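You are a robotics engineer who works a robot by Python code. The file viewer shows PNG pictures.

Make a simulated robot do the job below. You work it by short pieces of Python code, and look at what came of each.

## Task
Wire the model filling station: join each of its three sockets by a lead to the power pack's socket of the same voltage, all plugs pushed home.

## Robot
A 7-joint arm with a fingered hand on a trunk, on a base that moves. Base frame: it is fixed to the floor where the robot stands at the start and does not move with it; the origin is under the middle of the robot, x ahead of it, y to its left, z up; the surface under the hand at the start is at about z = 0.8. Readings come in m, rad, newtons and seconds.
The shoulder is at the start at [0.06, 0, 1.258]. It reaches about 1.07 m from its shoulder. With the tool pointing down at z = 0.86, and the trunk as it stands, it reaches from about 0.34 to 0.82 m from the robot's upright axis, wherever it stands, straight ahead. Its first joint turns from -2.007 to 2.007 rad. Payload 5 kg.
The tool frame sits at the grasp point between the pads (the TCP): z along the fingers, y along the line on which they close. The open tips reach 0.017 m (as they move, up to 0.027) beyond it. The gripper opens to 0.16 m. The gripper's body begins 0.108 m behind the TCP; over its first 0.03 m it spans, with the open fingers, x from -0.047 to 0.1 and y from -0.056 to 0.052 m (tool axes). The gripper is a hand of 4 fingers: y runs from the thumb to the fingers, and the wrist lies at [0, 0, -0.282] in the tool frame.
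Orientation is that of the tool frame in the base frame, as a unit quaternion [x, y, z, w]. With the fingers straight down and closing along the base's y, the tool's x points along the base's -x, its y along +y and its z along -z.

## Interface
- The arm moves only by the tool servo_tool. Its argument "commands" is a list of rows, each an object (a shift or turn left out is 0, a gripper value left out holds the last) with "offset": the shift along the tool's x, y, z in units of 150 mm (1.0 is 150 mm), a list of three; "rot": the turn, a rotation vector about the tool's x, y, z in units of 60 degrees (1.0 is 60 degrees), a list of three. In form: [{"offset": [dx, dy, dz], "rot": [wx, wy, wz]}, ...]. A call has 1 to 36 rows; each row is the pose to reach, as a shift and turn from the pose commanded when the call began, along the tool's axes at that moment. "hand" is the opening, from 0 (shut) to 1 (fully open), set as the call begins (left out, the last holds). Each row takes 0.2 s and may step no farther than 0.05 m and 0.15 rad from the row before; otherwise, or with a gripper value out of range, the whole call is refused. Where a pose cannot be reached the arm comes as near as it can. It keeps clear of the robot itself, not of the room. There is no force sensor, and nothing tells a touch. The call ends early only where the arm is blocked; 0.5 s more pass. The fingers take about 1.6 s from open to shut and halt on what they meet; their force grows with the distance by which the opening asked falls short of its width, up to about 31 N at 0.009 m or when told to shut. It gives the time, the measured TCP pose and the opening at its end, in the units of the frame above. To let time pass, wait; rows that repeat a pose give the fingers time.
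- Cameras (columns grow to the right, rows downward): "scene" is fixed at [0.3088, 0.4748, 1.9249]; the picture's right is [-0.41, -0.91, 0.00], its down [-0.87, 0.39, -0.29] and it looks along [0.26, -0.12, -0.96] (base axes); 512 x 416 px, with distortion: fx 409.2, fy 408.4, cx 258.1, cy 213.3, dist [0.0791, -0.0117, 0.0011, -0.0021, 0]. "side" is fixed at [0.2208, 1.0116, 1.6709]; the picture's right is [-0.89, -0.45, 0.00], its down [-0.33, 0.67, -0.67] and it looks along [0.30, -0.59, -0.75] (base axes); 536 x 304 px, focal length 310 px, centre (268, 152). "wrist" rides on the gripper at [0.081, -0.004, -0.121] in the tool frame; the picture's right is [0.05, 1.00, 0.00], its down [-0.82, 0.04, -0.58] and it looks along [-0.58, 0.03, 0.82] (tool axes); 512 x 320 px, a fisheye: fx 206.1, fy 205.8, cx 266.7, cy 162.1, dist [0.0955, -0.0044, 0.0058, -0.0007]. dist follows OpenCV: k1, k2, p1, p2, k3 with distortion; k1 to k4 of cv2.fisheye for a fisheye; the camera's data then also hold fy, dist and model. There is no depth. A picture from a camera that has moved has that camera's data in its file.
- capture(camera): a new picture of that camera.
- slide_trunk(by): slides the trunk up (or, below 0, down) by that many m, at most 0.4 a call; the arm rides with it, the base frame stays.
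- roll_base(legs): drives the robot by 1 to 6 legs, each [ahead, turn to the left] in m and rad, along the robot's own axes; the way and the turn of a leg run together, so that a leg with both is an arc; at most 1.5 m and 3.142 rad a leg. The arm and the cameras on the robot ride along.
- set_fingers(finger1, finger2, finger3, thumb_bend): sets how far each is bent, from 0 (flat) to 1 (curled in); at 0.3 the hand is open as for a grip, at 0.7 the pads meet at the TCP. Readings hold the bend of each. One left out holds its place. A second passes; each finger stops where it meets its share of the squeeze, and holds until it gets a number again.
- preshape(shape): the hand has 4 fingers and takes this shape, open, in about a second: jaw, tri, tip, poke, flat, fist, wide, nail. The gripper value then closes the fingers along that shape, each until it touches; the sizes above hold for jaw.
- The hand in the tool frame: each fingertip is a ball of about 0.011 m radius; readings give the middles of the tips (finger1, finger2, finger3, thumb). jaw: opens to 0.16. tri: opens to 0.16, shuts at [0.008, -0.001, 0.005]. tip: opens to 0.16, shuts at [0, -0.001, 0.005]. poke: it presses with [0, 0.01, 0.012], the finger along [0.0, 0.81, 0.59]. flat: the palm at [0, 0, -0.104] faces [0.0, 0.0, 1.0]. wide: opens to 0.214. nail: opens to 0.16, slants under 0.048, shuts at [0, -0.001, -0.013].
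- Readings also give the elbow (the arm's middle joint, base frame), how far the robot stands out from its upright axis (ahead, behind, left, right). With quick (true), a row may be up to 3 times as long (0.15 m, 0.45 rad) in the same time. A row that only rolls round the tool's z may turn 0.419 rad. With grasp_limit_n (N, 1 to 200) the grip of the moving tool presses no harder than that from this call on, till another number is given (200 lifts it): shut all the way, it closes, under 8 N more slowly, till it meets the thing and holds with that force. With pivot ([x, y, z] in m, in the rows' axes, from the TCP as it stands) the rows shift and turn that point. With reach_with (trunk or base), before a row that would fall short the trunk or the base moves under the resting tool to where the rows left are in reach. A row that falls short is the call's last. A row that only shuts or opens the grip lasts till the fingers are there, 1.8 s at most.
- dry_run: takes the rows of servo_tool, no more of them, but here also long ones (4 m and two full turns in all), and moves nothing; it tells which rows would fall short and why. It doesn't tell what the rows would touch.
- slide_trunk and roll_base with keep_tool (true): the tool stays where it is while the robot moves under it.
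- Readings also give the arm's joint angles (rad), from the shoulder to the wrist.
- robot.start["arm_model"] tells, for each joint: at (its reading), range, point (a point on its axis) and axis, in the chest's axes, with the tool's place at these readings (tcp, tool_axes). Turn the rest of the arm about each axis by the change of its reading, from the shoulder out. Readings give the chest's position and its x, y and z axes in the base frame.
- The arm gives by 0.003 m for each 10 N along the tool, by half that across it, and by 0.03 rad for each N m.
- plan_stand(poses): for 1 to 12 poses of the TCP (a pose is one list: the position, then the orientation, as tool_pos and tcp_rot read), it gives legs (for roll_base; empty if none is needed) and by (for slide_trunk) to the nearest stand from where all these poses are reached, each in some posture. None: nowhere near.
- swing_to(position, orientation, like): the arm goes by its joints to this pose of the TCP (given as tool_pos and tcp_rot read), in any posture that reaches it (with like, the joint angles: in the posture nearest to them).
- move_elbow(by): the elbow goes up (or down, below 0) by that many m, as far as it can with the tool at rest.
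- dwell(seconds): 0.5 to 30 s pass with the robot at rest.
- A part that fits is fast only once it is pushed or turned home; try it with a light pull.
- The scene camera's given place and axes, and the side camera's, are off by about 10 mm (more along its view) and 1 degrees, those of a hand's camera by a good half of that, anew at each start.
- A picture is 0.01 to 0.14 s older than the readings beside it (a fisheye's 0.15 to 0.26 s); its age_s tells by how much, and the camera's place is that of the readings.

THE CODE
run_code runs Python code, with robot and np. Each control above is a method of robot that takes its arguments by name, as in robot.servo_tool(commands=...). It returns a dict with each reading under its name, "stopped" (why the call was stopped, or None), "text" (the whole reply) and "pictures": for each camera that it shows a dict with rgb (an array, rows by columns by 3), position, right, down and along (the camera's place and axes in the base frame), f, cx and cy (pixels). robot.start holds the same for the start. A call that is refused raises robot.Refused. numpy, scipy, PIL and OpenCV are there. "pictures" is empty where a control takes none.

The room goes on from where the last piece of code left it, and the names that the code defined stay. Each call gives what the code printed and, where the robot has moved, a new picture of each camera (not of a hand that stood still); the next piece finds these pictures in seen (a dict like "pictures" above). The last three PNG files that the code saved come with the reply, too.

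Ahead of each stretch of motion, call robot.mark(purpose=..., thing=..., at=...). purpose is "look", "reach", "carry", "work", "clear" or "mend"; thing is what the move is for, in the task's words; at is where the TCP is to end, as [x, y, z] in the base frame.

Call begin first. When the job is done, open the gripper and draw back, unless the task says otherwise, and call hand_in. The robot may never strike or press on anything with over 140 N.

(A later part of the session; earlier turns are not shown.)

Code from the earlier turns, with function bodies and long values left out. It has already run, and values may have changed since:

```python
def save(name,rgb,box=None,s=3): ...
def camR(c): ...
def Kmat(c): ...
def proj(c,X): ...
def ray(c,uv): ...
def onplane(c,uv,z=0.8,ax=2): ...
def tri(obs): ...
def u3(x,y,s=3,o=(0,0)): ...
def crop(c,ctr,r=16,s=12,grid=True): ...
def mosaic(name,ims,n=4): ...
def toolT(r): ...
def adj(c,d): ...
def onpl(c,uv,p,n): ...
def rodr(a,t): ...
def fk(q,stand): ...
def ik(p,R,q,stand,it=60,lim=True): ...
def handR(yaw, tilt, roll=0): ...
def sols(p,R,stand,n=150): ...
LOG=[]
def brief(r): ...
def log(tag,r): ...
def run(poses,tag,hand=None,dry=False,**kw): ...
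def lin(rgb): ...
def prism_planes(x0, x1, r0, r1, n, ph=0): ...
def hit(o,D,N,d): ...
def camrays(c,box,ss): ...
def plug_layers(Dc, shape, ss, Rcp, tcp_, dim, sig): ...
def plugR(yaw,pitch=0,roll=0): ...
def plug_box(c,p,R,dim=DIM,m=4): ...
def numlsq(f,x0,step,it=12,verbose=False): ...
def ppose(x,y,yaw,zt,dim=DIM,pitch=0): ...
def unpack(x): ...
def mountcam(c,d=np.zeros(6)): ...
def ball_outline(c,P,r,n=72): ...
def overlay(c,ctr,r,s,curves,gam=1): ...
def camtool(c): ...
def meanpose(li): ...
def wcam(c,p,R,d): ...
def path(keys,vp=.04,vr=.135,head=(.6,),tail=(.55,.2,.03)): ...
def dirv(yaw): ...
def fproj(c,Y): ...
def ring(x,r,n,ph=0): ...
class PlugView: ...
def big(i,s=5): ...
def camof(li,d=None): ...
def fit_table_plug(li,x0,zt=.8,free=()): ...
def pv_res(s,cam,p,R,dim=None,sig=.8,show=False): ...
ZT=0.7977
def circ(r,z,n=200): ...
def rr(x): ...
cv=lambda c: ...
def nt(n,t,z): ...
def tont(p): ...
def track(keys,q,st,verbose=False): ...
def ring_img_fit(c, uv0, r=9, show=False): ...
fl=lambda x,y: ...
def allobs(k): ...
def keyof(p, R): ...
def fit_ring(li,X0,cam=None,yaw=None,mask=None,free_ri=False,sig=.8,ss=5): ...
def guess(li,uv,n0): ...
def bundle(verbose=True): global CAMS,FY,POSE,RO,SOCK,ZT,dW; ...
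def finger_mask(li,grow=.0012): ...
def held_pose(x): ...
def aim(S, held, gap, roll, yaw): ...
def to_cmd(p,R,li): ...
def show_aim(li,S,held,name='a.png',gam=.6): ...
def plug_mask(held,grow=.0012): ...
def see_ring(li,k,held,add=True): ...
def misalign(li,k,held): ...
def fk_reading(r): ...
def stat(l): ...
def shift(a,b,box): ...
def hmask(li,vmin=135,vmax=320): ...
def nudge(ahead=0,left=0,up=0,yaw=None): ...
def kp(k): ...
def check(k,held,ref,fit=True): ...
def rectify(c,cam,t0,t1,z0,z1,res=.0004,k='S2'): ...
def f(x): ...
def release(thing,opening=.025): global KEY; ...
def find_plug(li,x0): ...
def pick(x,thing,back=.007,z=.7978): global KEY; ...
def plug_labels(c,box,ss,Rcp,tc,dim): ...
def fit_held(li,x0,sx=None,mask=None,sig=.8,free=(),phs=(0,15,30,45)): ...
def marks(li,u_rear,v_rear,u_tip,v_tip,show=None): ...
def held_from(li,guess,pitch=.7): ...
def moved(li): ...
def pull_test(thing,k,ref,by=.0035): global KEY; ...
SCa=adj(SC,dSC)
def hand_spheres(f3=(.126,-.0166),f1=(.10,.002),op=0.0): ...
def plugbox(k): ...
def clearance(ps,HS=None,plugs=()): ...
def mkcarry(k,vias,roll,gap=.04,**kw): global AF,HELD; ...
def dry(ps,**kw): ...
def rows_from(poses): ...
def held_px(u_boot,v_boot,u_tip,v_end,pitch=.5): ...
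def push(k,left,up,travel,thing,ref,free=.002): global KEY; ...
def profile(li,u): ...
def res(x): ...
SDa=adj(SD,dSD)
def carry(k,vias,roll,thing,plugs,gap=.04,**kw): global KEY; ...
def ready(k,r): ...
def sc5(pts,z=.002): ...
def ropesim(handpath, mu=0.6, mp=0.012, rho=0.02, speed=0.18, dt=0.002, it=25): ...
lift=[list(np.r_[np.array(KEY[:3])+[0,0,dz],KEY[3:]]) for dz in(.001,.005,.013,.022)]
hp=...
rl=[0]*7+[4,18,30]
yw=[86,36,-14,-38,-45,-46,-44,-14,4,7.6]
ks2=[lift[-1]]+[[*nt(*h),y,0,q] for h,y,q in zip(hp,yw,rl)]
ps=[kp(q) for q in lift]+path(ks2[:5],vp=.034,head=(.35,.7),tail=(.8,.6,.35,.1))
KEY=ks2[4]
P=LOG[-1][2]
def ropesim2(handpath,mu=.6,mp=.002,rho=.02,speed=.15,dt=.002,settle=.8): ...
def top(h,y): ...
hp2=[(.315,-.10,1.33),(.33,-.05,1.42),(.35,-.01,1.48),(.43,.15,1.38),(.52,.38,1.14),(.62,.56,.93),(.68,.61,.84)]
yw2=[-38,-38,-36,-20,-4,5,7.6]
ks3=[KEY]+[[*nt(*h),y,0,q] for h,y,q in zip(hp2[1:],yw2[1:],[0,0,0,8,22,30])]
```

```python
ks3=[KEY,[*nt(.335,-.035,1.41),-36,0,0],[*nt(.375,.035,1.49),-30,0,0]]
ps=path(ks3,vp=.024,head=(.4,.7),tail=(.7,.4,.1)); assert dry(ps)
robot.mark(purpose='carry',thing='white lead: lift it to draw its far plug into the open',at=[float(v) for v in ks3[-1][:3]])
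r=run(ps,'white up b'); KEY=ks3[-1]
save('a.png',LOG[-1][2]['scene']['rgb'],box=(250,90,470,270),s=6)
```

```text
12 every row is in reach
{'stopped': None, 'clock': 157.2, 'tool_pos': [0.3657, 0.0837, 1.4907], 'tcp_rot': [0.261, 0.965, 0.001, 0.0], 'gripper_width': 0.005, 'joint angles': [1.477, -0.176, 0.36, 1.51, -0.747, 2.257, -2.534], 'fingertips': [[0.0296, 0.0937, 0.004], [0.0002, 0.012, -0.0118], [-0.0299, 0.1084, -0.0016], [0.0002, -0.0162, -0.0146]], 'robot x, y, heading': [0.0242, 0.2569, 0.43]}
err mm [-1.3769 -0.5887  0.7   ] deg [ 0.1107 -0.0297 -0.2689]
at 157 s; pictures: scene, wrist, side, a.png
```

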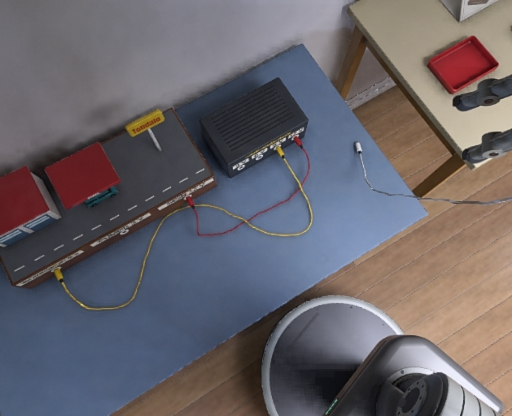

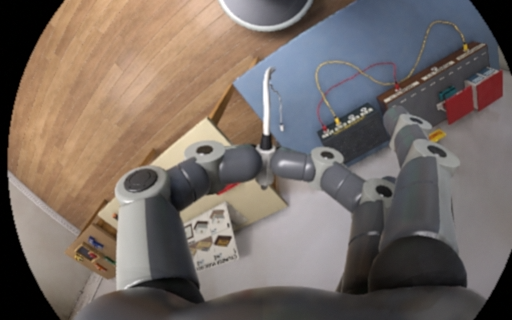

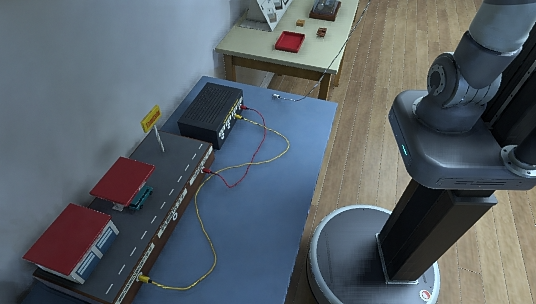

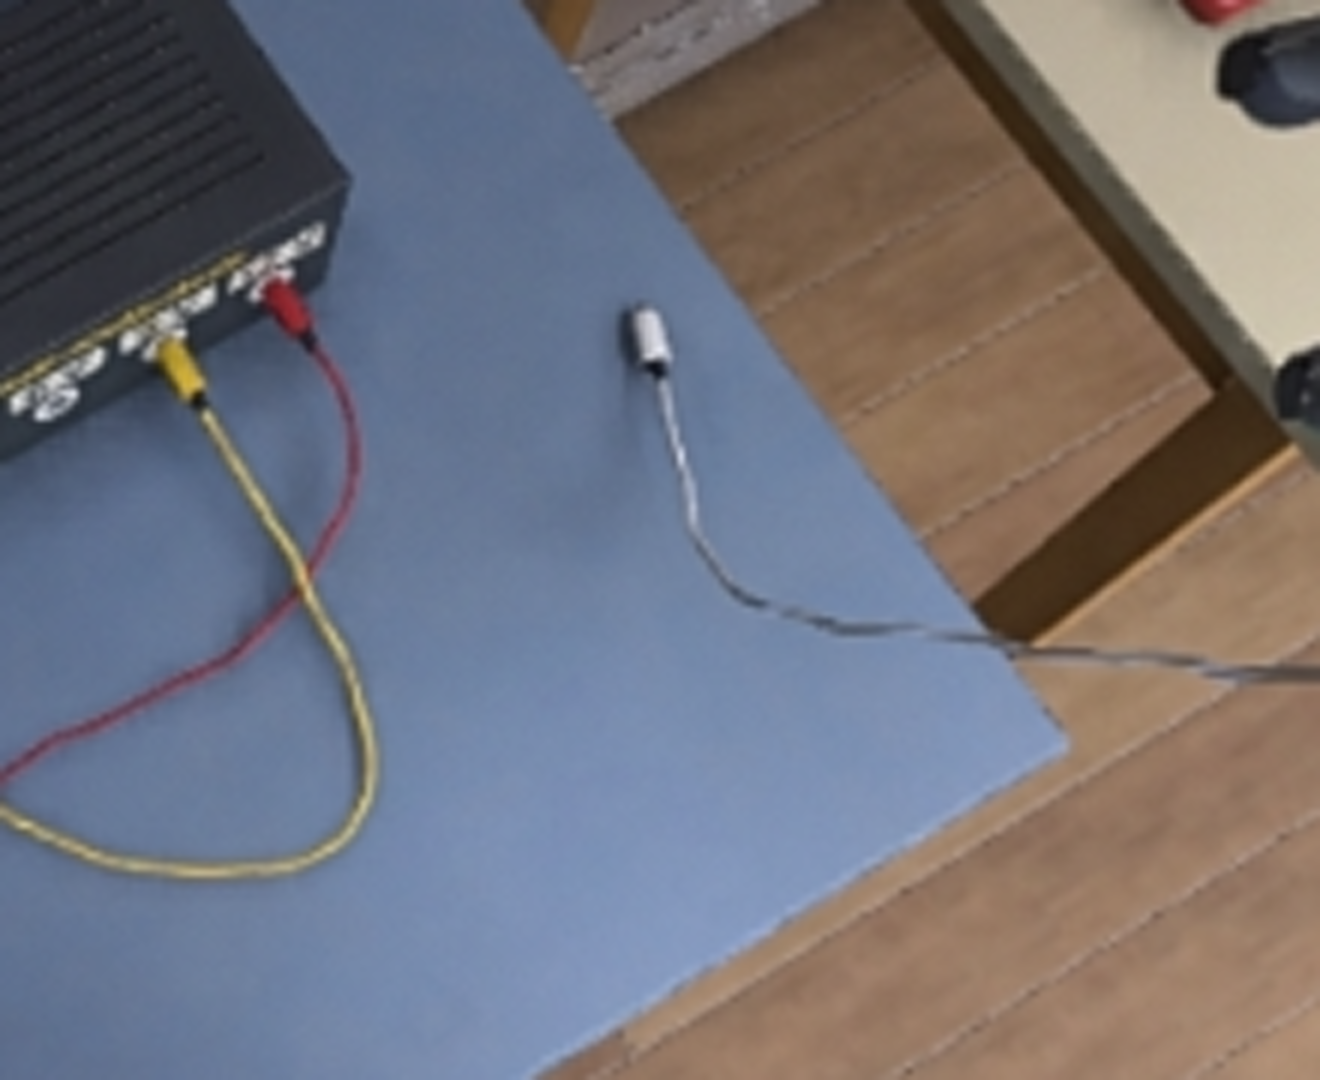

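```python
AF=FY['S']; HELD=np.array([-.021,-.001,-.0033,0,.7])
p,R=aim(SOCK['S2'],HELD,.04,30,AF); tgt=keyof(p+[0,0,.001],R)
apex=[*nt(.385,.06,1.543),-30,0,0]
ps=path([KEY,apex],vp=.013,head=(.5,),tail=(.7,))+path([apex,[*nt(.41,.11,1.515),-27,0,0],[*nt(.47,.23,1.39),-17,0,2],[*nt(.56,.43,1.12),-3,0,12],[*nt(.64,.57,.92),6,0,25],tgt],vp=.043,head=(.3,.5,.75),tail=(.8,.55,.3,.1,.02))
clearance(ps,hand_spheres(f3=(.096,.0045)),['S1','S3']); ok=dry(ps)
if ok:
    robot.mark(purpose='carry',thing='white plug to the 3 V socket (pumps) of the filling station',at=[float(v) for v in SOCK['S2']-dirv(AF)*.033])
    r=run(ps,'before S2'); KEY=tgt
    r=robot.set_fingers(finger3=0.0); brief(r); print(r['bend']); P=log('before S2 f3',r)
    save('b.png',P['wrist']['rgb'][::-1,::-1],s=3); show_aim(len(LOG)-1,SOCK['S2'],HELD)
```

```text
{'pack': (np.float64(206.0), 33), 'station': (np.float64(16.8), 33), 'buildings': (np.float64(41.9), 33), 'sign': (np.float64(111.5), 33), 'table': (np.float64(22.7), 33), 'S1': (np.float64(90.3), 30), 'S3': (np.float64(89.9), 33)}
34 every row is in reach
{'stopped': None, 'clock': 167.1, 'tool_pos': [0.6187, 0.7, 0.8362], 'tcp_rot': [-0.061, 0.964, 0.26, -0.009], 'gripper_width': 0.0043, 'joint angles': [0.447, 1.319, 0.749, 1.412, -0.576, 0.555, -1.265], 'fingertips': [[0.0296, 0.0937, 0.004], [0.0002, 0.012, -0.0118], [-0.0299, 0.1084, -0.0016], [0.0002, -0.0162, -0.0146]], 'robot x, y, heading': [0.0242, 0.2569, 0.43]}
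err mm [ 0.7629 -0.041  -1.2076] deg [ 0.1617 -0.1979 -0.2525]
{'stopped': None, 'clock': 167.9, 'tool_pos': [0.6188, 0.6996, 0.8362], 'tcp_rot': [-0.061, 0.964, 0.26, -0.009], 'gripper_width': 0.101, 'joint angles': [0.447, 1.318, 0.747, 1.412, -0.576, 0.555, -1.264], 'fingertips': [[0.0296, 0.0937, 0.004], [0.0002, 0.012, -0.0118], [-0.0297, 0.1247, -0.016], [0.0002, -0.0162, -0.0146]], 'robot x, y, heading': [0.0242, 0.2569, 0.43]}
[0.27, 0.74, 0.01, 0.87]
at 168 s; pictures: scene, wrist, side, b.png, a.png
```

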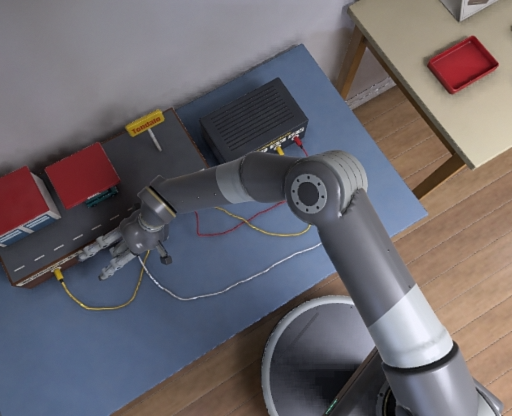

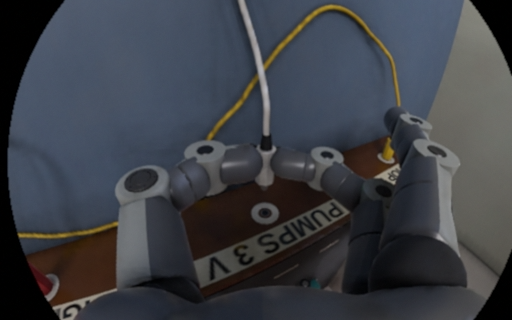

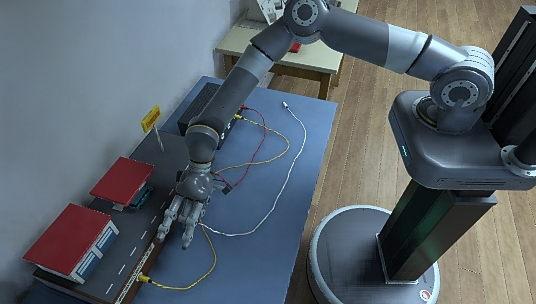

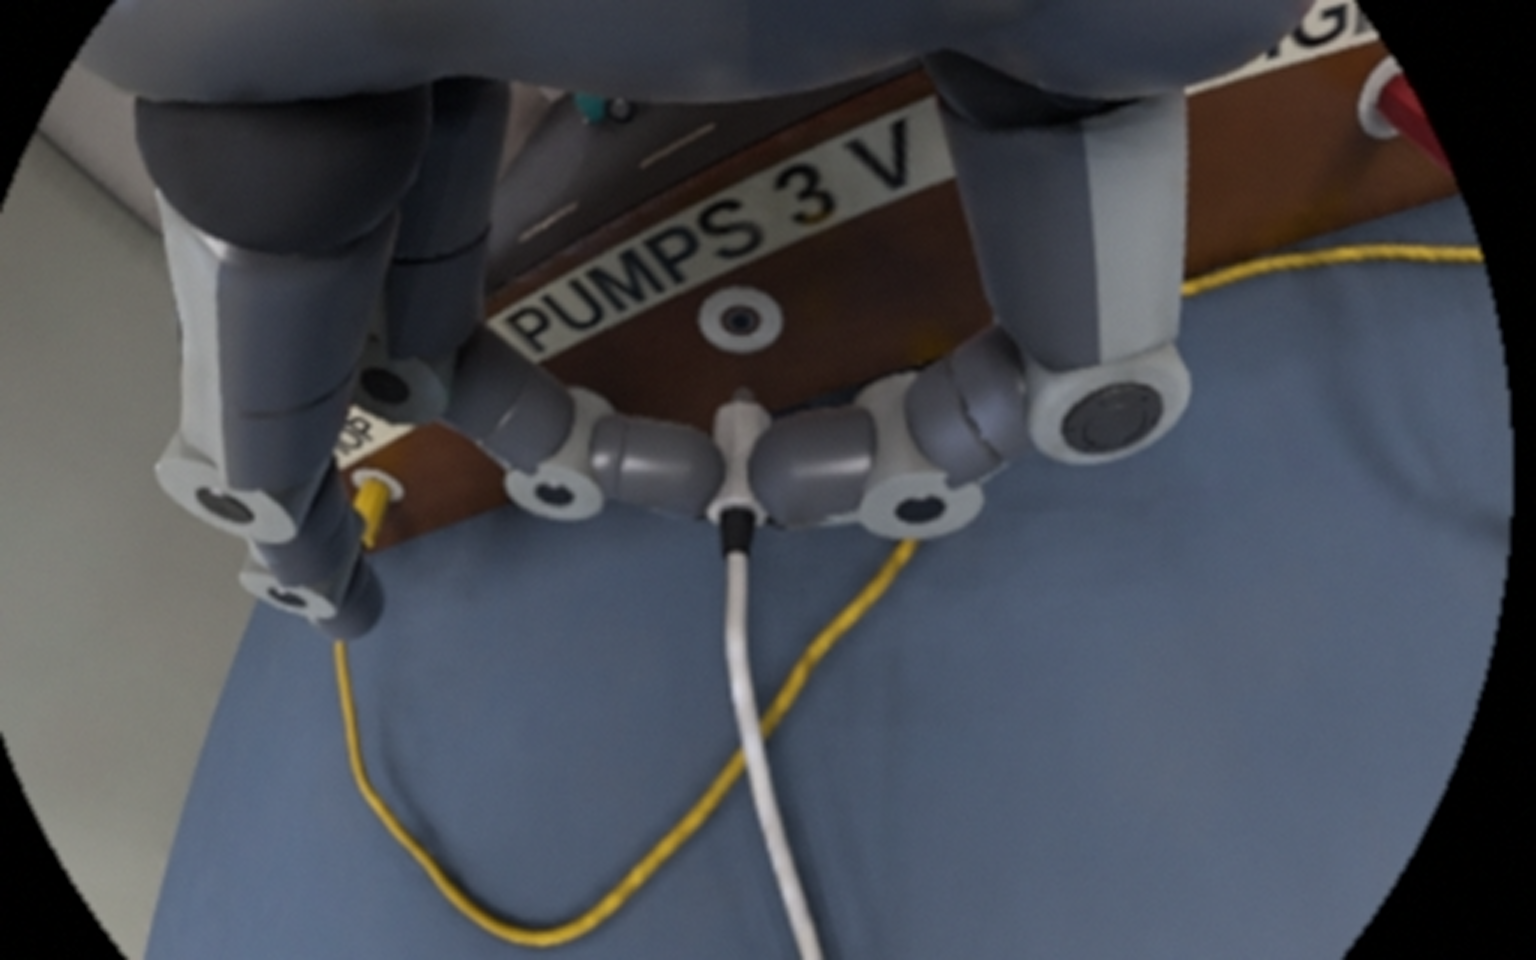

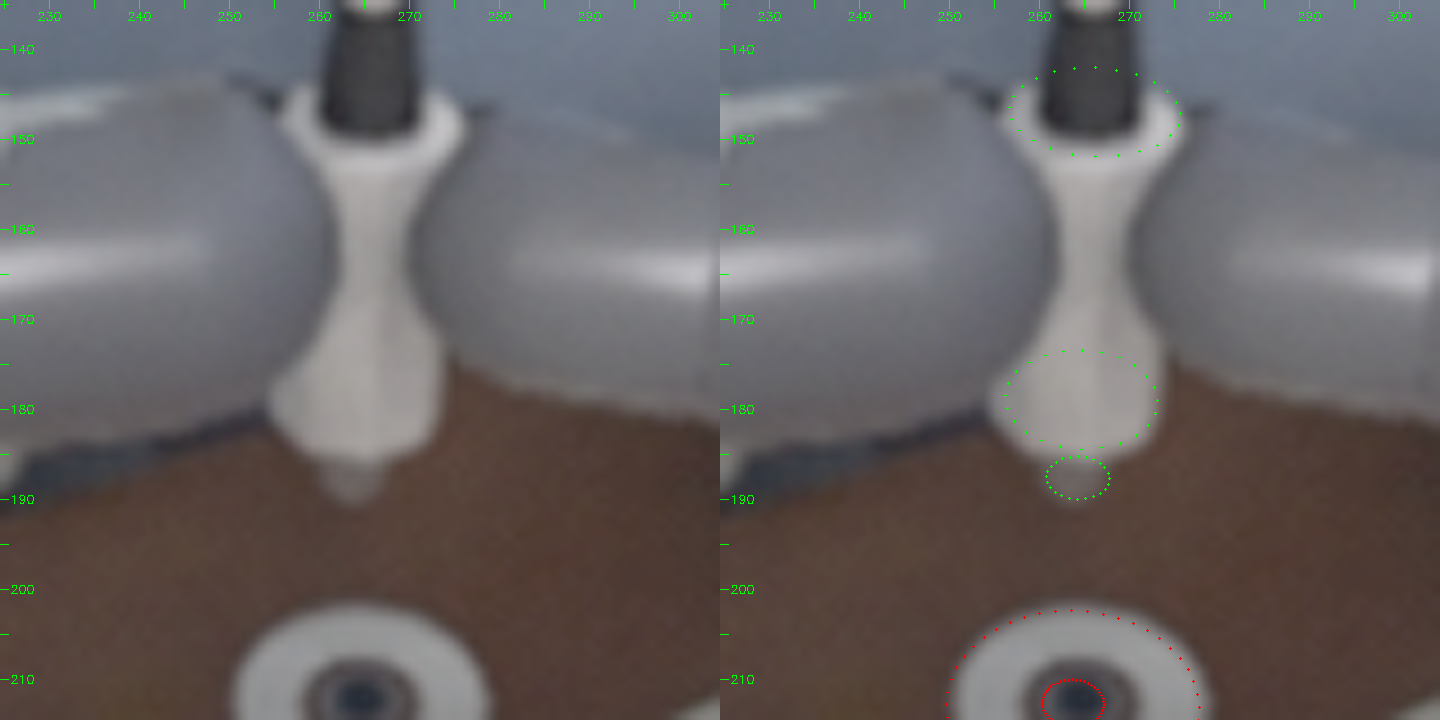

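```python
li=len(LOG)-1
HELD=held_px(265.6,142,263.6,190.7,pitch=.3)
see_ring(li,'S2',HELD); bundle(False); print(SOCK['S2'],FY); misalign(li,'S2',HELD)
tgt=to_cmd(*aim(SOCK['S2'],HELD,.013,30,AF),li); print(tgt)
fin=to_cmd(*aim(SOCK['S2'],HELD,0,30,AF),li)
clearance([kp(fin)],hand_spheres(),['S1','S3'])
ps=path([KEY,tgt],vp=.012,head=(),tail=(.5,.15,.02))
robot.mark(purpose='carry',thing='white plug to the 3 V socket (pumps) of the filling station',at=[float(v) for v in tgt[:3]])
run(ps,'at S2'); KEY=tgt; ref=li; check('S2',HELD,ref)
```

```text
held [-0.0221 -0.0015 -0.0033 -0.0386  0.3   ]
S2 [264.6288 212.5095] [0.7661 0.6103 0.8392] 0.012242226797939425 [0.7665 0.6105 0.8389] 2.0
[0.6787 0.7056 0.839 ] {'S': np.float64(7.627479531890431), 'P': np.float64(7.729618709137279)}
front face rel. socket (ahead,left,up) mm [-38.5252  -1.8412  -0.2869] pin tip [-29.5259  -1.9049  -0.2004] axis deg [-0.4053  0.551 ]
[np.float64(0.6429696656497916), np.float64(0.705090857877517), np.float64(0.8379000383485288), np.float64(7.70700107534845), np.float64(0.06314283475771777), np.float64(29.876052419338947)]
{'pack': (np.float64(200.5), 0), 'station': (np.float64(5.3), 0), 'buildings': (np.float64(1.5), 0), 'sign': (np.float64(76.5), 0), 'table': (np.float64(23.3), 0), 'S1': (np.float64(90.7), 0), 'S3': (np.float64(88.2), 0)}
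{'stopped': None, 'clock': 169.3, 'tool_pos': [0.6439, 0.7041, 0.8381], 'tcp_rot': [-0.063, 0.964, 0.258, -0.016], 'gripper_width': 0.101, 'joint angles': [0.424, 1.363, 0.763, 1.281, -0.586, 0.668, -1.339], 'fingertips': [[0.0296, 0.0937, 0.004], [0.0002, 0.012, -0.0118], [-0.0294, 0.1255, -0.0155], [0.0002, -0.0162, -0.0146]], 'robot x, y, heading': [0.0242, 0.2569, 0.43]}
err mm [ 0.9303 -0.9909  0.2   ] deg [ 0.0887 -0.0289 -0.2227]
S2 [261.9242 192.2049] [0.7661 0.6088 0.8397] 0.01223760215963191 [0.7665 0.609  0.8394] 2.0
front face rel. socket (ahead,left,up) mm [-12.9667   0.9262   0.7439] pin tip [-3.9667  0.9344  0.7205] axis deg [ 0.052  -0.1494]
rear [-0.11 -0.13]
thumb [-0.03  0.04]
finger [0.02 0.05]
71 169.3 tcp [0.6439, 0.7041, 0.8381] fk [0.6447 0.7044 0.8379] cmd [0.643  0.7051 0.8379] chest [0.0233, 0.2574, 1.2578] [0.0001, 0.0001, 1.0] [0.424, 1.363, 0.763, 1.281, -0.586, 0.668, -1.339]
at 169 s; pictures: scene, wrist, side, a.png
```

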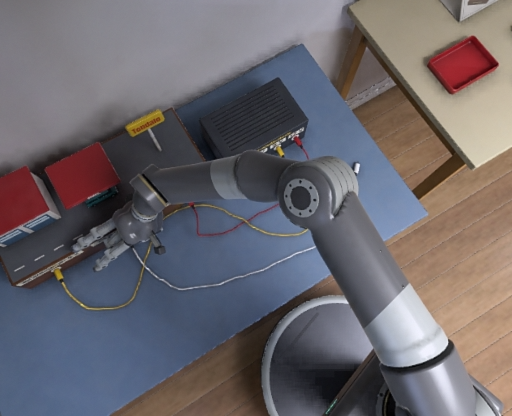

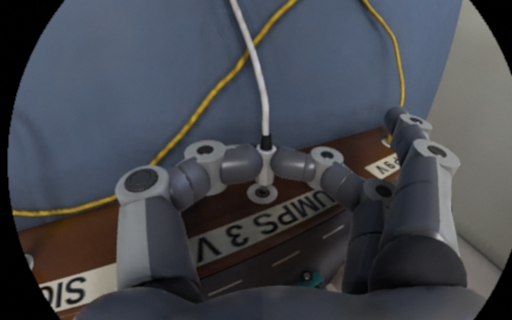

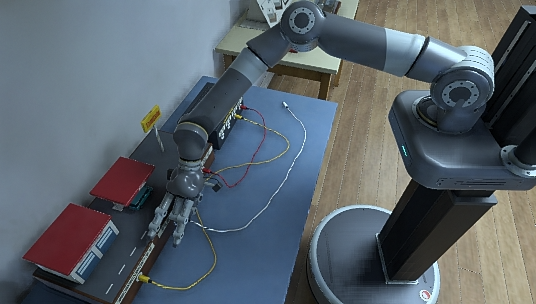

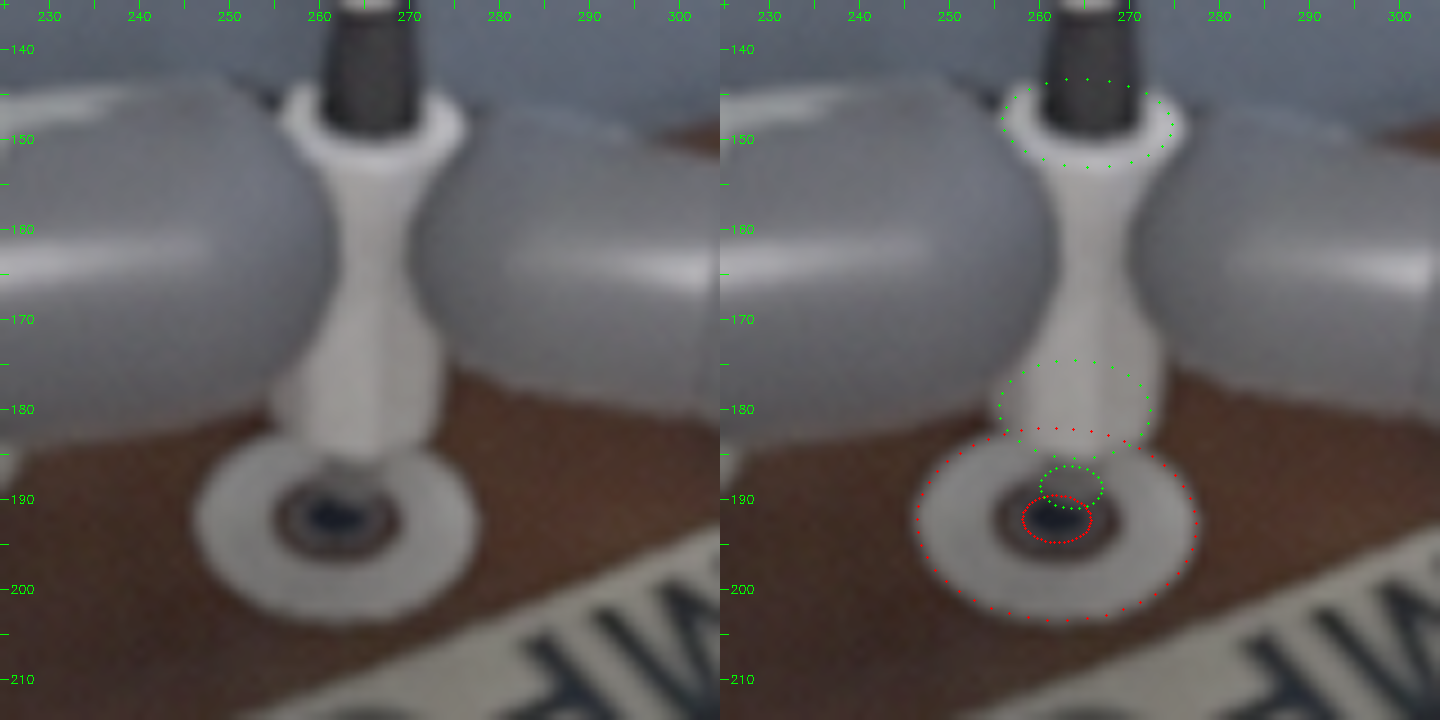

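```python
P=LOG[-1][2]; P0=LOG[-4][2]
mosaic('a.png',[overlay(P['scene'],(105,195),60,7,[]),overlay(P['side'],(150,180),60,7,[])],2)
for a,b in[((118.5,179),(157.5,166)),((66,209),(124,205)),((99,142),(124,156)),((45,168),(89,193))]:
    X,e=tri([(SCa,a),(SDa,b)]); print(tont(X),e)
p,R=kp(fin); HS=hand_spheres(); X=tont(p+HS[:,:3]@R.T); i=np.argsort(-(X[:,0]+HS[:,3]))[:8]; print(np.c_[X[i],HS[i,3]])
```

```text
[0.8347 0.537  0.9742] [array([1.6, 1.6]), array([-1.8, -0.6])]
[0.8408 0.6783 0.9694] [array([-1.2, -1. ]), array([1.4, 0.4])]
[0.9482 0.5349 0.9742] [array([1.1, 1. ]), array([-1.2, -0.4])]
[0.9572 0.6762 0.9702] [array([-0., -0.]), array([0., 0.])]
[[0.8085 0.5318 0.981  0.02  ]
 [0.7435 0.4744 1.0807 0.055 ]
 [0.7635 0.564  0.9649 0.03  ]
 [0.7735 0.5895 0.9507 0.0125]
 [0.7734 0.6448 0.9307 0.0125]
 [0.7734 0.6873 0.9269 0.0125]
 [0.7735 0.6033 0.9457 0.0124]
 [0.7734 0.6555 0.9297 0.0124]]
at 169 s; pictures: a.png
```

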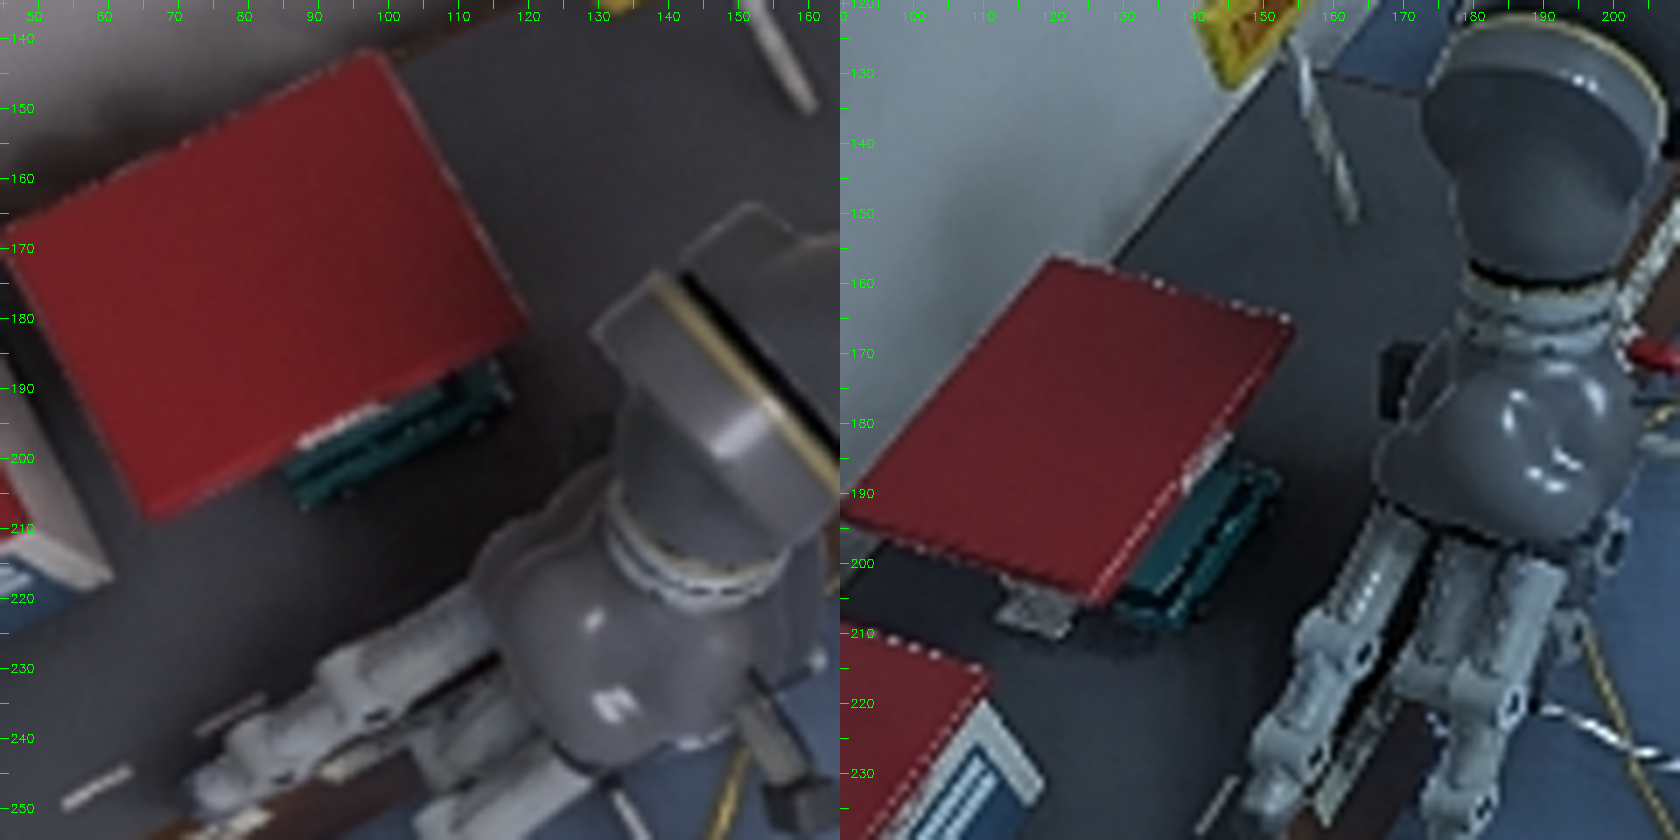

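```python
push('S2',-.0009,-.0005,.0205,'push the white plug home in the 3 V socket (pumps) of the filling station',ref)
profile(len(LOG)-1,263)
```

```text
{'stopped': None, 'clock': 171.7, 'tool_pos': [0.6589, 0.7063, 0.8379], 'tcp_rot': [-0.064, 0.964, 0.258, -0.017], 'gripper_width': 0.1011, 'joint angles': [0.408, 1.393, 0.768, 1.204, -0.59, 0.724, -1.379], 'fingertips': [[0.0296, 0.0937, 0.004], [-0.0004, 0.0109, -0.012], [-0.0294, 0.1255, -0.0155], [-0.0006, -0.0168, -0.0146]], 'robot x, y, heading': [0.0242, 0.2569, 0.43]}
err mm [-4.5078 -0.6187  0.5   ] deg [ 0.0832  0.0521 -0.0827]
rear [-0.09 -1.04]
thumb [-0.11  0.  ]
finger [-0.16  0.02]
72 171.7 tcp [0.6589, 0.7063, 0.8379] fk [0.6571 0.7061 0.8369] cmd [0.6634 0.7069 0.8374] chest [0.0215, 0.2568, 1.2584] [-0.0007, -0.0001, 1.0] [0.408, 1.393, 0.768, 1.204, -0.59, 0.724, -1.379]
pack [-0.35  0.34] pack back [-0.1  0.6] station [-0.02 -0.03] [-0.03  0.02]
72 Y  [96 96 95 93 92 88 79 69 67 68 70 65 49 28 22 23 23 24 24 39]
72 Cb [-2 -2 -2 -2 -2 -2 -2 -1 -2 -2 -2 -2 -3 -3 -4 -4 -5 -5 -5 -5]
72 Cr [2 2 2 2 2 2 2 2 2 2 2 2 3 5 5 6 7 7 6 5]
at 172 s; pictures: scene, wrist, side, a.png
```

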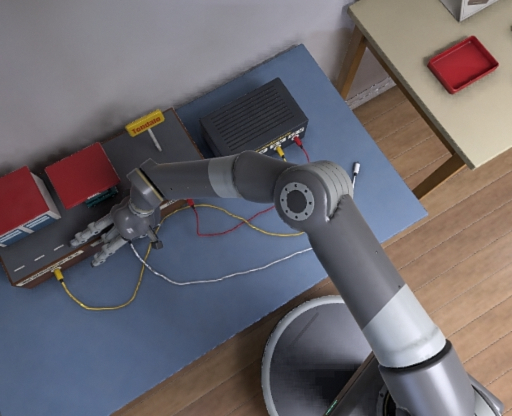

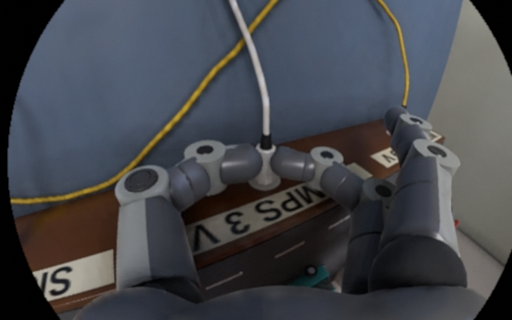

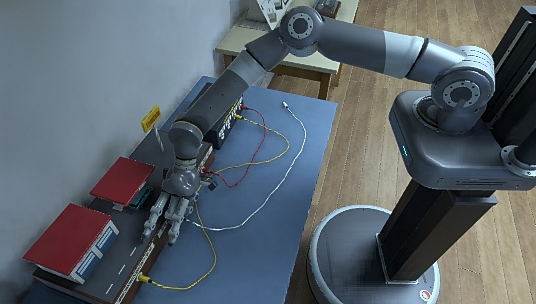

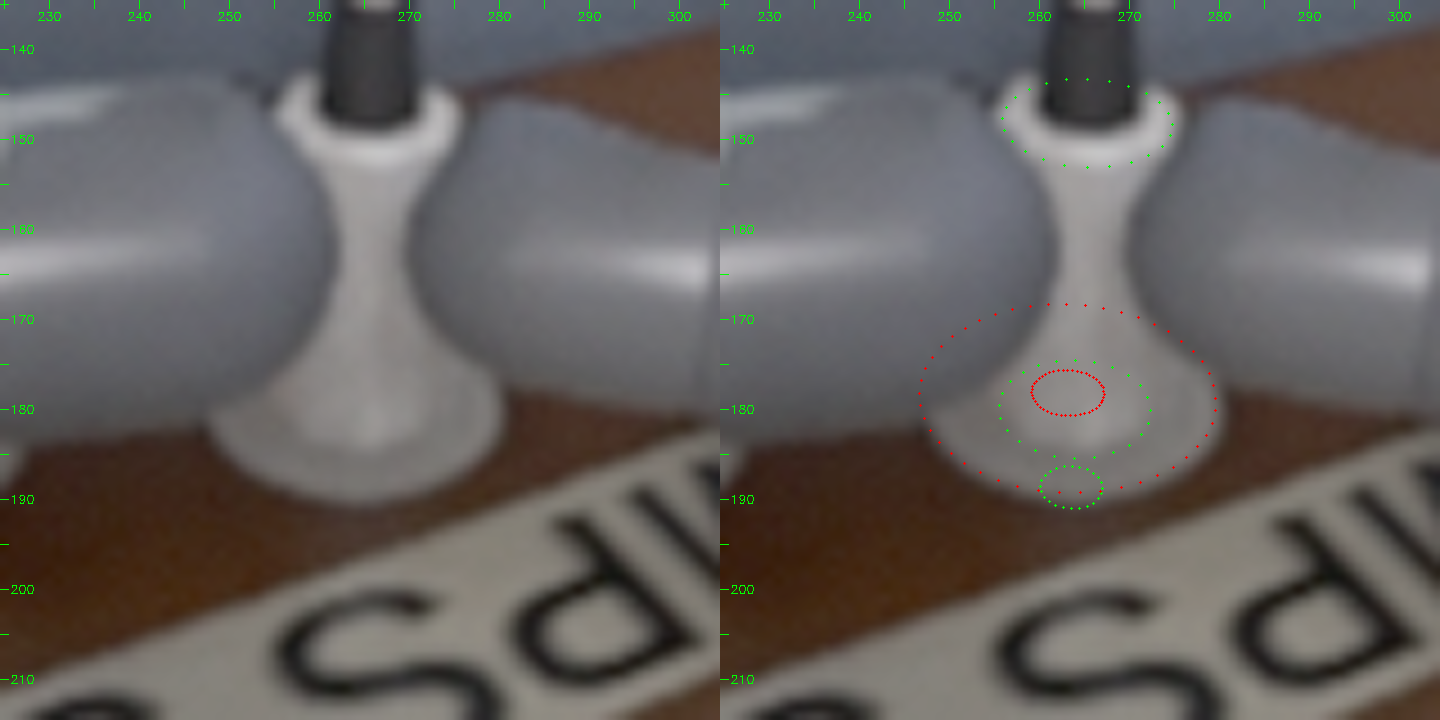

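```python
pull_test('white plug in the 3 V socket of the filling station','S2',ref,by=.004); profile(len(LOG)-1,265)
P=LOG[-1][2]
mosaic('b.png',[overlay(P['scene'],(356,170),24,14,[]),overlay(P['side'],(286,106),24,14,[])],2)
```

```text
{'stopped': None, 'clock': 173.0, 'tool_pos': [0.6586, 0.7058, 0.8379], 'tcp_rot': [-0.064, 0.964, 0.258, -0.014], 'gripper_width': 0.101, 'joint angles': [0.412, 1.384, 0.766, 1.222, -0.59, 0.705, -1.368], 'fingertips': [[0.0296, 0.0937, 0.004], [0.0005, 0.0116, -0.0114], [-0.0294, 0.1255, -0.0155], [-0.0006, -0.0168, -0.0146]], 'robot x, y, heading': [0.0243, 0.257, 0.428]}
err mm [4.3899 0.1125 0.5   ] deg [ 0.1055 -0.2793 -0.1711]
rear [-0.1  -0.62]
thumb [ 0.02 -0.03]
finger [-0.09 -0.04]
73 173.0 tcp [0.6586, 0.7058, 0.8379] fk [0.6573 0.7052 0.8377] cmd [0.6542 0.7057 0.8374] chest [0.0227, 0.2571, 1.2587] [0.0005, 0.0003, 1.0] [0.412, 1.384, 0.766, 1.222, -0.59, 0.705, -1.368]
letters [0.17 0.16]
73 Y  [101 101 102 102 103 102  95  78  70  70  71  67  54  32  23  25  24  25  30  52]
73 Cb [-2 -2 -2 -2 -2 -1 -2 -2 -2 -2 -2 -2 -2 -3 -4 -5 -4 -5 -5 -5]
73 Cr [2 2 2 2 2 2 2 2 2 2 2 2 3 4 5 6 6 6 5 5]
at 173 s; pictures: scene, wrist, side, a.png, b.png
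```

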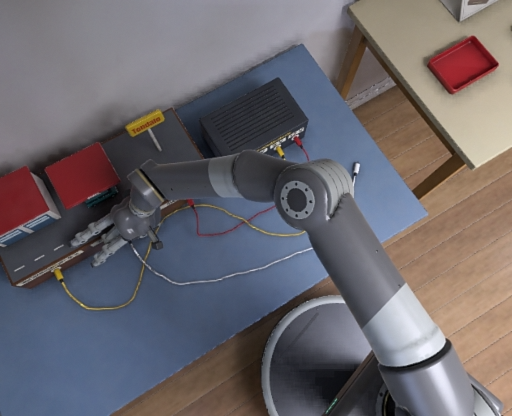

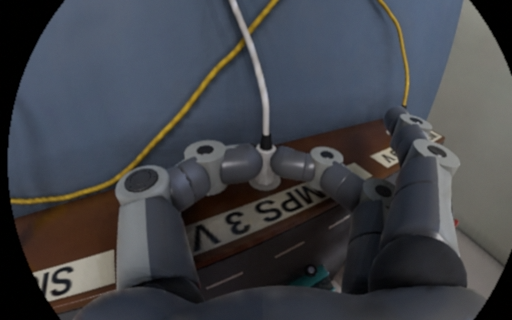

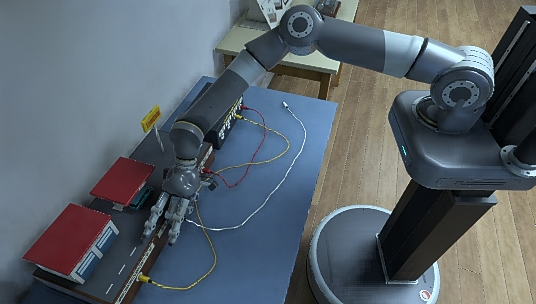

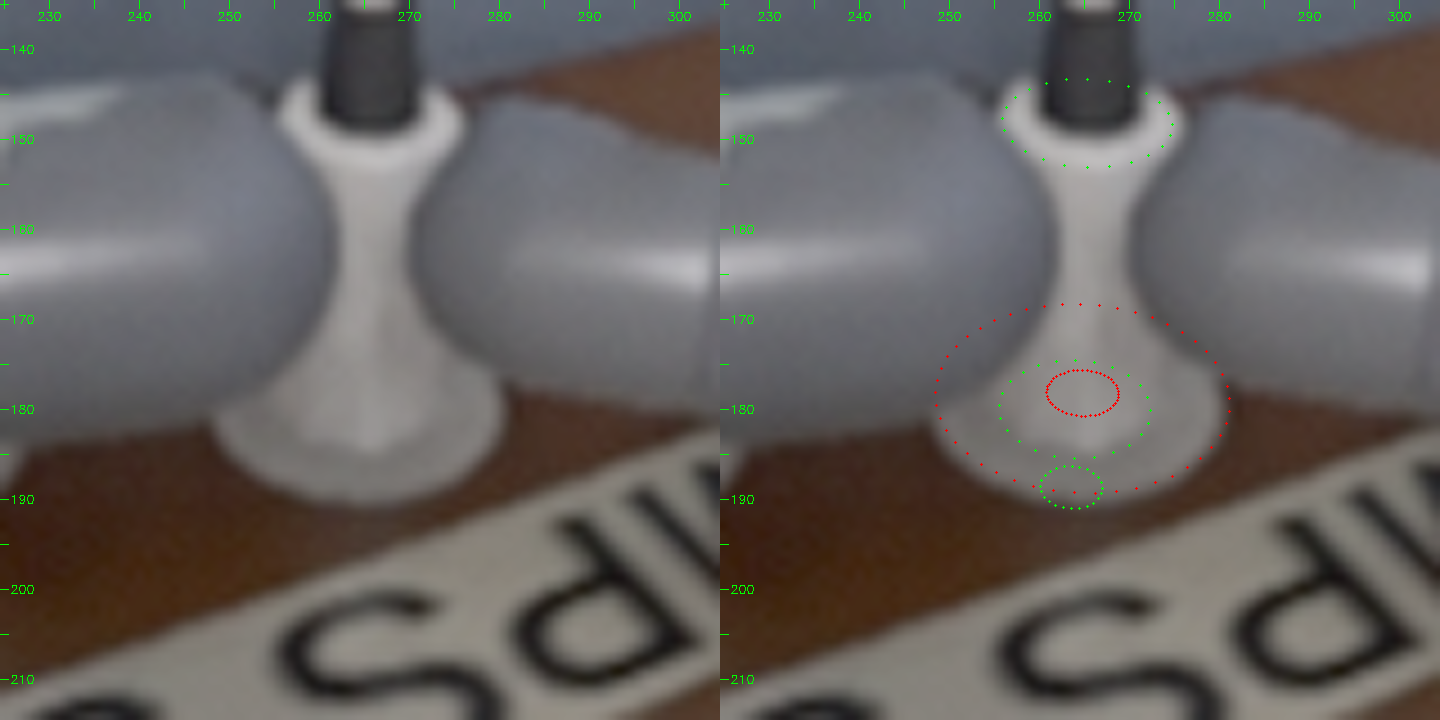

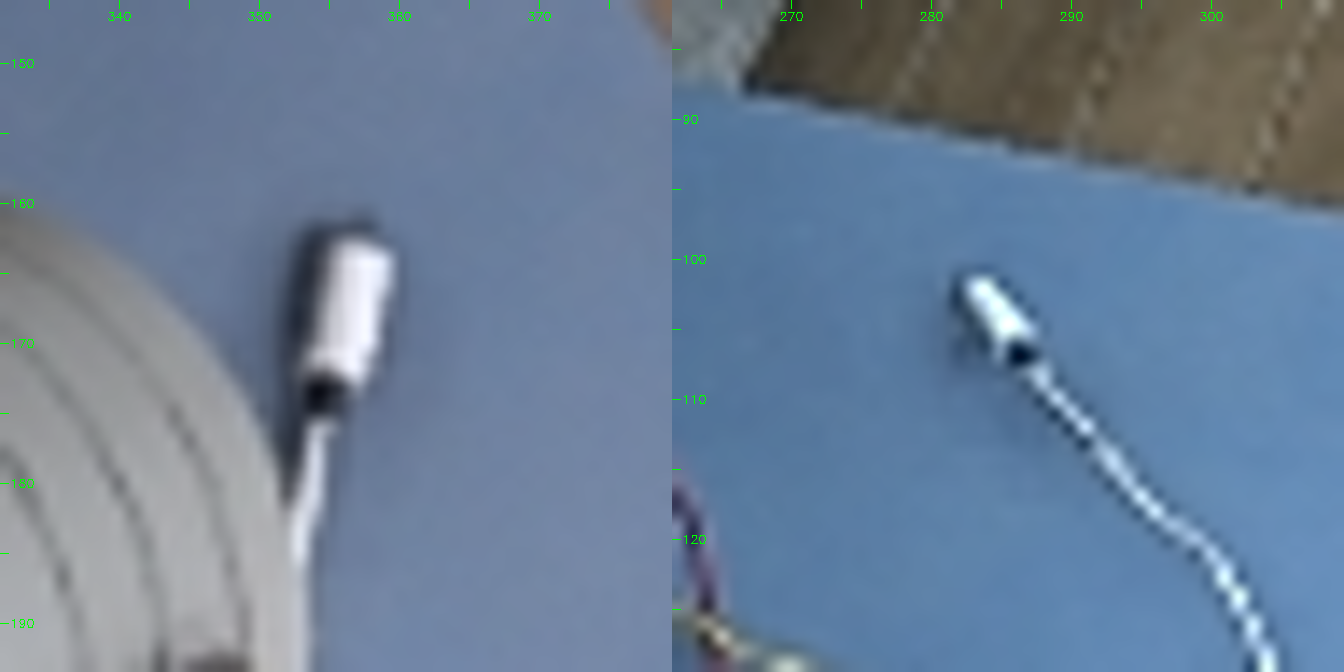

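```python
a=onplane(SCa,[(355.0,172.6),(357.4,163.2)],ZT+.0065); b=onplane(SDa,[(286,106),(283.1,101.9)],ZT+.0065)
for q in(a,b): print(q.mean(0),tont(q.mean(0)),np.degrees(np.arctan2(*(q[1]-q[0])[1::-1])),np.linalg.norm(q[1]-q[0]))
wF=np.r_[a.mean(0)[:2],np.degrees(np.arctan2(*(a[1]-a[0])[1::-1]))]
g=np.r_[wF[:2],.835]-dirv(wF[2])*.006
p,R=kp([g[0],g[1],.7978,wF[2],0,0])
print(tont(p+np.array([[.03,.125,-.016],[-.03,.125,-.016],[.03,.095,.003],[-.03,.095,.003]])@R.T))
S=LOG[-6][2]['scene']
print('red',tont(onplane(SCa,[(302,148),(307,157),(309,167),(307,177),(301,187),(289,199)],ZT+.01)).round(3))
R_=handR(*KEY[3:]); k0=nudge(.003); k1=list(np.r_[np.array(k0[:3])-R_[:,2]*.03-dirv(AF)*.012,k0[3:]])
keys=[KEY,k1,[*nt(.66,.55,.93),4,0,18],[*nt(.60,.25,.95),-15,0,5],[*nt(.585,0,.895),-33,0,0],[*g,wF[2],0,0]]
ps=path(keys,head=(.3,.6)); clearance(ps,hand_spheres(op=.012),['S1','S3','P3','P4']); dry(ps)
clearance([(p,R)],hand_spheres(op=.012),['P3','P4'])
```

```text
[0.6026 0.0373 0.8051] [ 0.6023 -0.0427  0.8051] -39.876252414605624 0.0302206030934198
[0.6048 0.0328 0.8051] [ 0.6038 -0.0475  0.8051] -41.38967514166644 0.030006998936754705
[[0.6701 0.0683 0.8138]
 [0.7106 0.0241 0.8138]
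 [0.648  0.048  0.7948]
 [0.6885 0.0038 0.7948]]
red [[0.735 0.059 0.809]
 [0.703 0.061 0.809]
 [0.674 0.073 0.809]
 [0.651 0.095 0.809]
 [0.634 0.126 0.809]
 [0.622 0.174 0.809]]
{'pack': (np.float64(43.7), 22), 'station': (np.float64(9.9), 0), 'buildings': (np.float64(6.6), 0), 'sign': (np.float64(77.2), 0), 'table': (np.float64(23.0), 22), 'S1': (np.float64(74.1), 1), 'S3': (np.float64(98.7), 0), 'P3': (np.float64(76.5), 18), 'P4': (np.float64(28.0), 20)}
23 every row is in reach
{'pack': (np.float64(43.7), 0), 'station': (np.float64(283.8), 0), 'buildings': (np.float64(478.0), 0), 'sign': (np.float64(382.2), 0), 'table': (np.float64(-12.0), 0), 'P3': (np.float64(89.0), 0), 'P4': (np.float64(32.7), 0)}
at 173 s; pictures: scene, wrist, side
```

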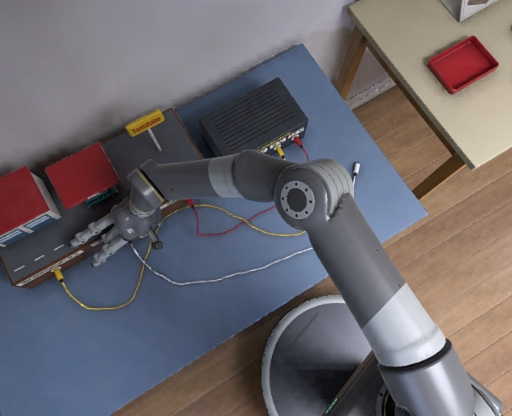

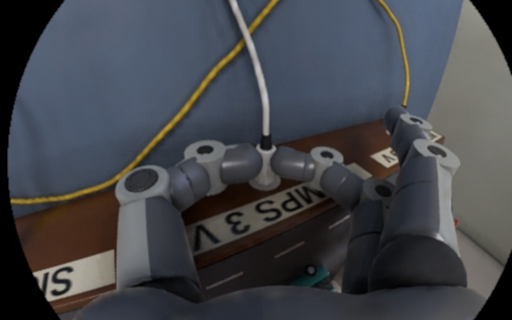

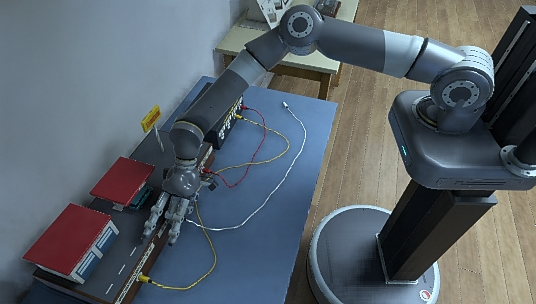

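```python
k1=release('white plug in the 3 V socket of the filling station'); lrel=len(LOG)-1
g=np.r_[.6030,.0362,.835]-dirv(-40.5)*.006; wF=np.array([.6030,.0362,-40.5])
keys=[KEY,k1,[*nt(.66,.55,.93),4,0,18],[*nt(.60,.25,.95),-15,0,5],[*nt(.585,0,.895),-33,0,0],[*g,wF[2],0,0]]
ps=path(keys,head=(.3,.6)); assert dry(ps)
robot.mark(purpose='reach',thing='white lead, free plug',at=[float(v) for v in g])
r=run(ps,'above wF'); KEY=keys[-1]
li=len(LOG)-1; x,im=find_plug(li,wF)
save('a.png',LOG[-1][2]['wrist']['rgb'],s=3)
mosaic('b.png',[overlay(LOG[lrel][2]['wrist'],(265,177),22,10,[],.6),big(im,6)],2)
```

```text
{'stopped': None, 'clock': 174.0, 'tool_pos': [0.6568, 0.706, 0.8368], 'tcp_rot': [-0.064, 0.964, 0.257, -0.016], 'gripper_width': 0.022, 'joint angles': [0.41, 1.388, 0.766, 1.215, -0.59, 0.712, -1.374], 'fingertips': [[0.0295, 0.1115, -0.0039], [0.0002, 0.0229, -0.0118], [-0.0309, 0.1247, -0.0156], [-0.0003, -0.0247, -0.0144]], 'robot x, y, heading': [0.0242, 0.2569, 0.43]}
err mm [-0.3835 -0.0855 -0.6   ] deg [-0.0198 -0.0658 -0.1103]
23 every row is in reach
{'stopped': None, 'clock': 179.1, 'tool_pos': [0.5981, 0.0418, 0.8366], 'tcp_rot': [0.347, 0.938, -0.001, 0.0], 'gripper_width': 0.0256, 'joint angles': [1.061, 1.007, 0.264, 1.635, -0.595, 0.646, -1.147], 'fingertips': [[0.0299, 0.1239, -0.0149], [0.0002, 0.0229, -0.0118], [-0.0301, 0.1255, -0.015], [0.0005, -0.0257, -0.014]], 'robot x, y, heading': [0.0242, 0.2569, 0.43]}
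err mm [-0.3376  1.7033  1.6   ] deg [-0.1075  0.0397 -0.1025]
plug [  0.6027   0.0401 -36.3641] [ 0.6027 -0.04  ] 8.2
at 179 s; pictures: scene, wrist, side, a.png, b.png
```

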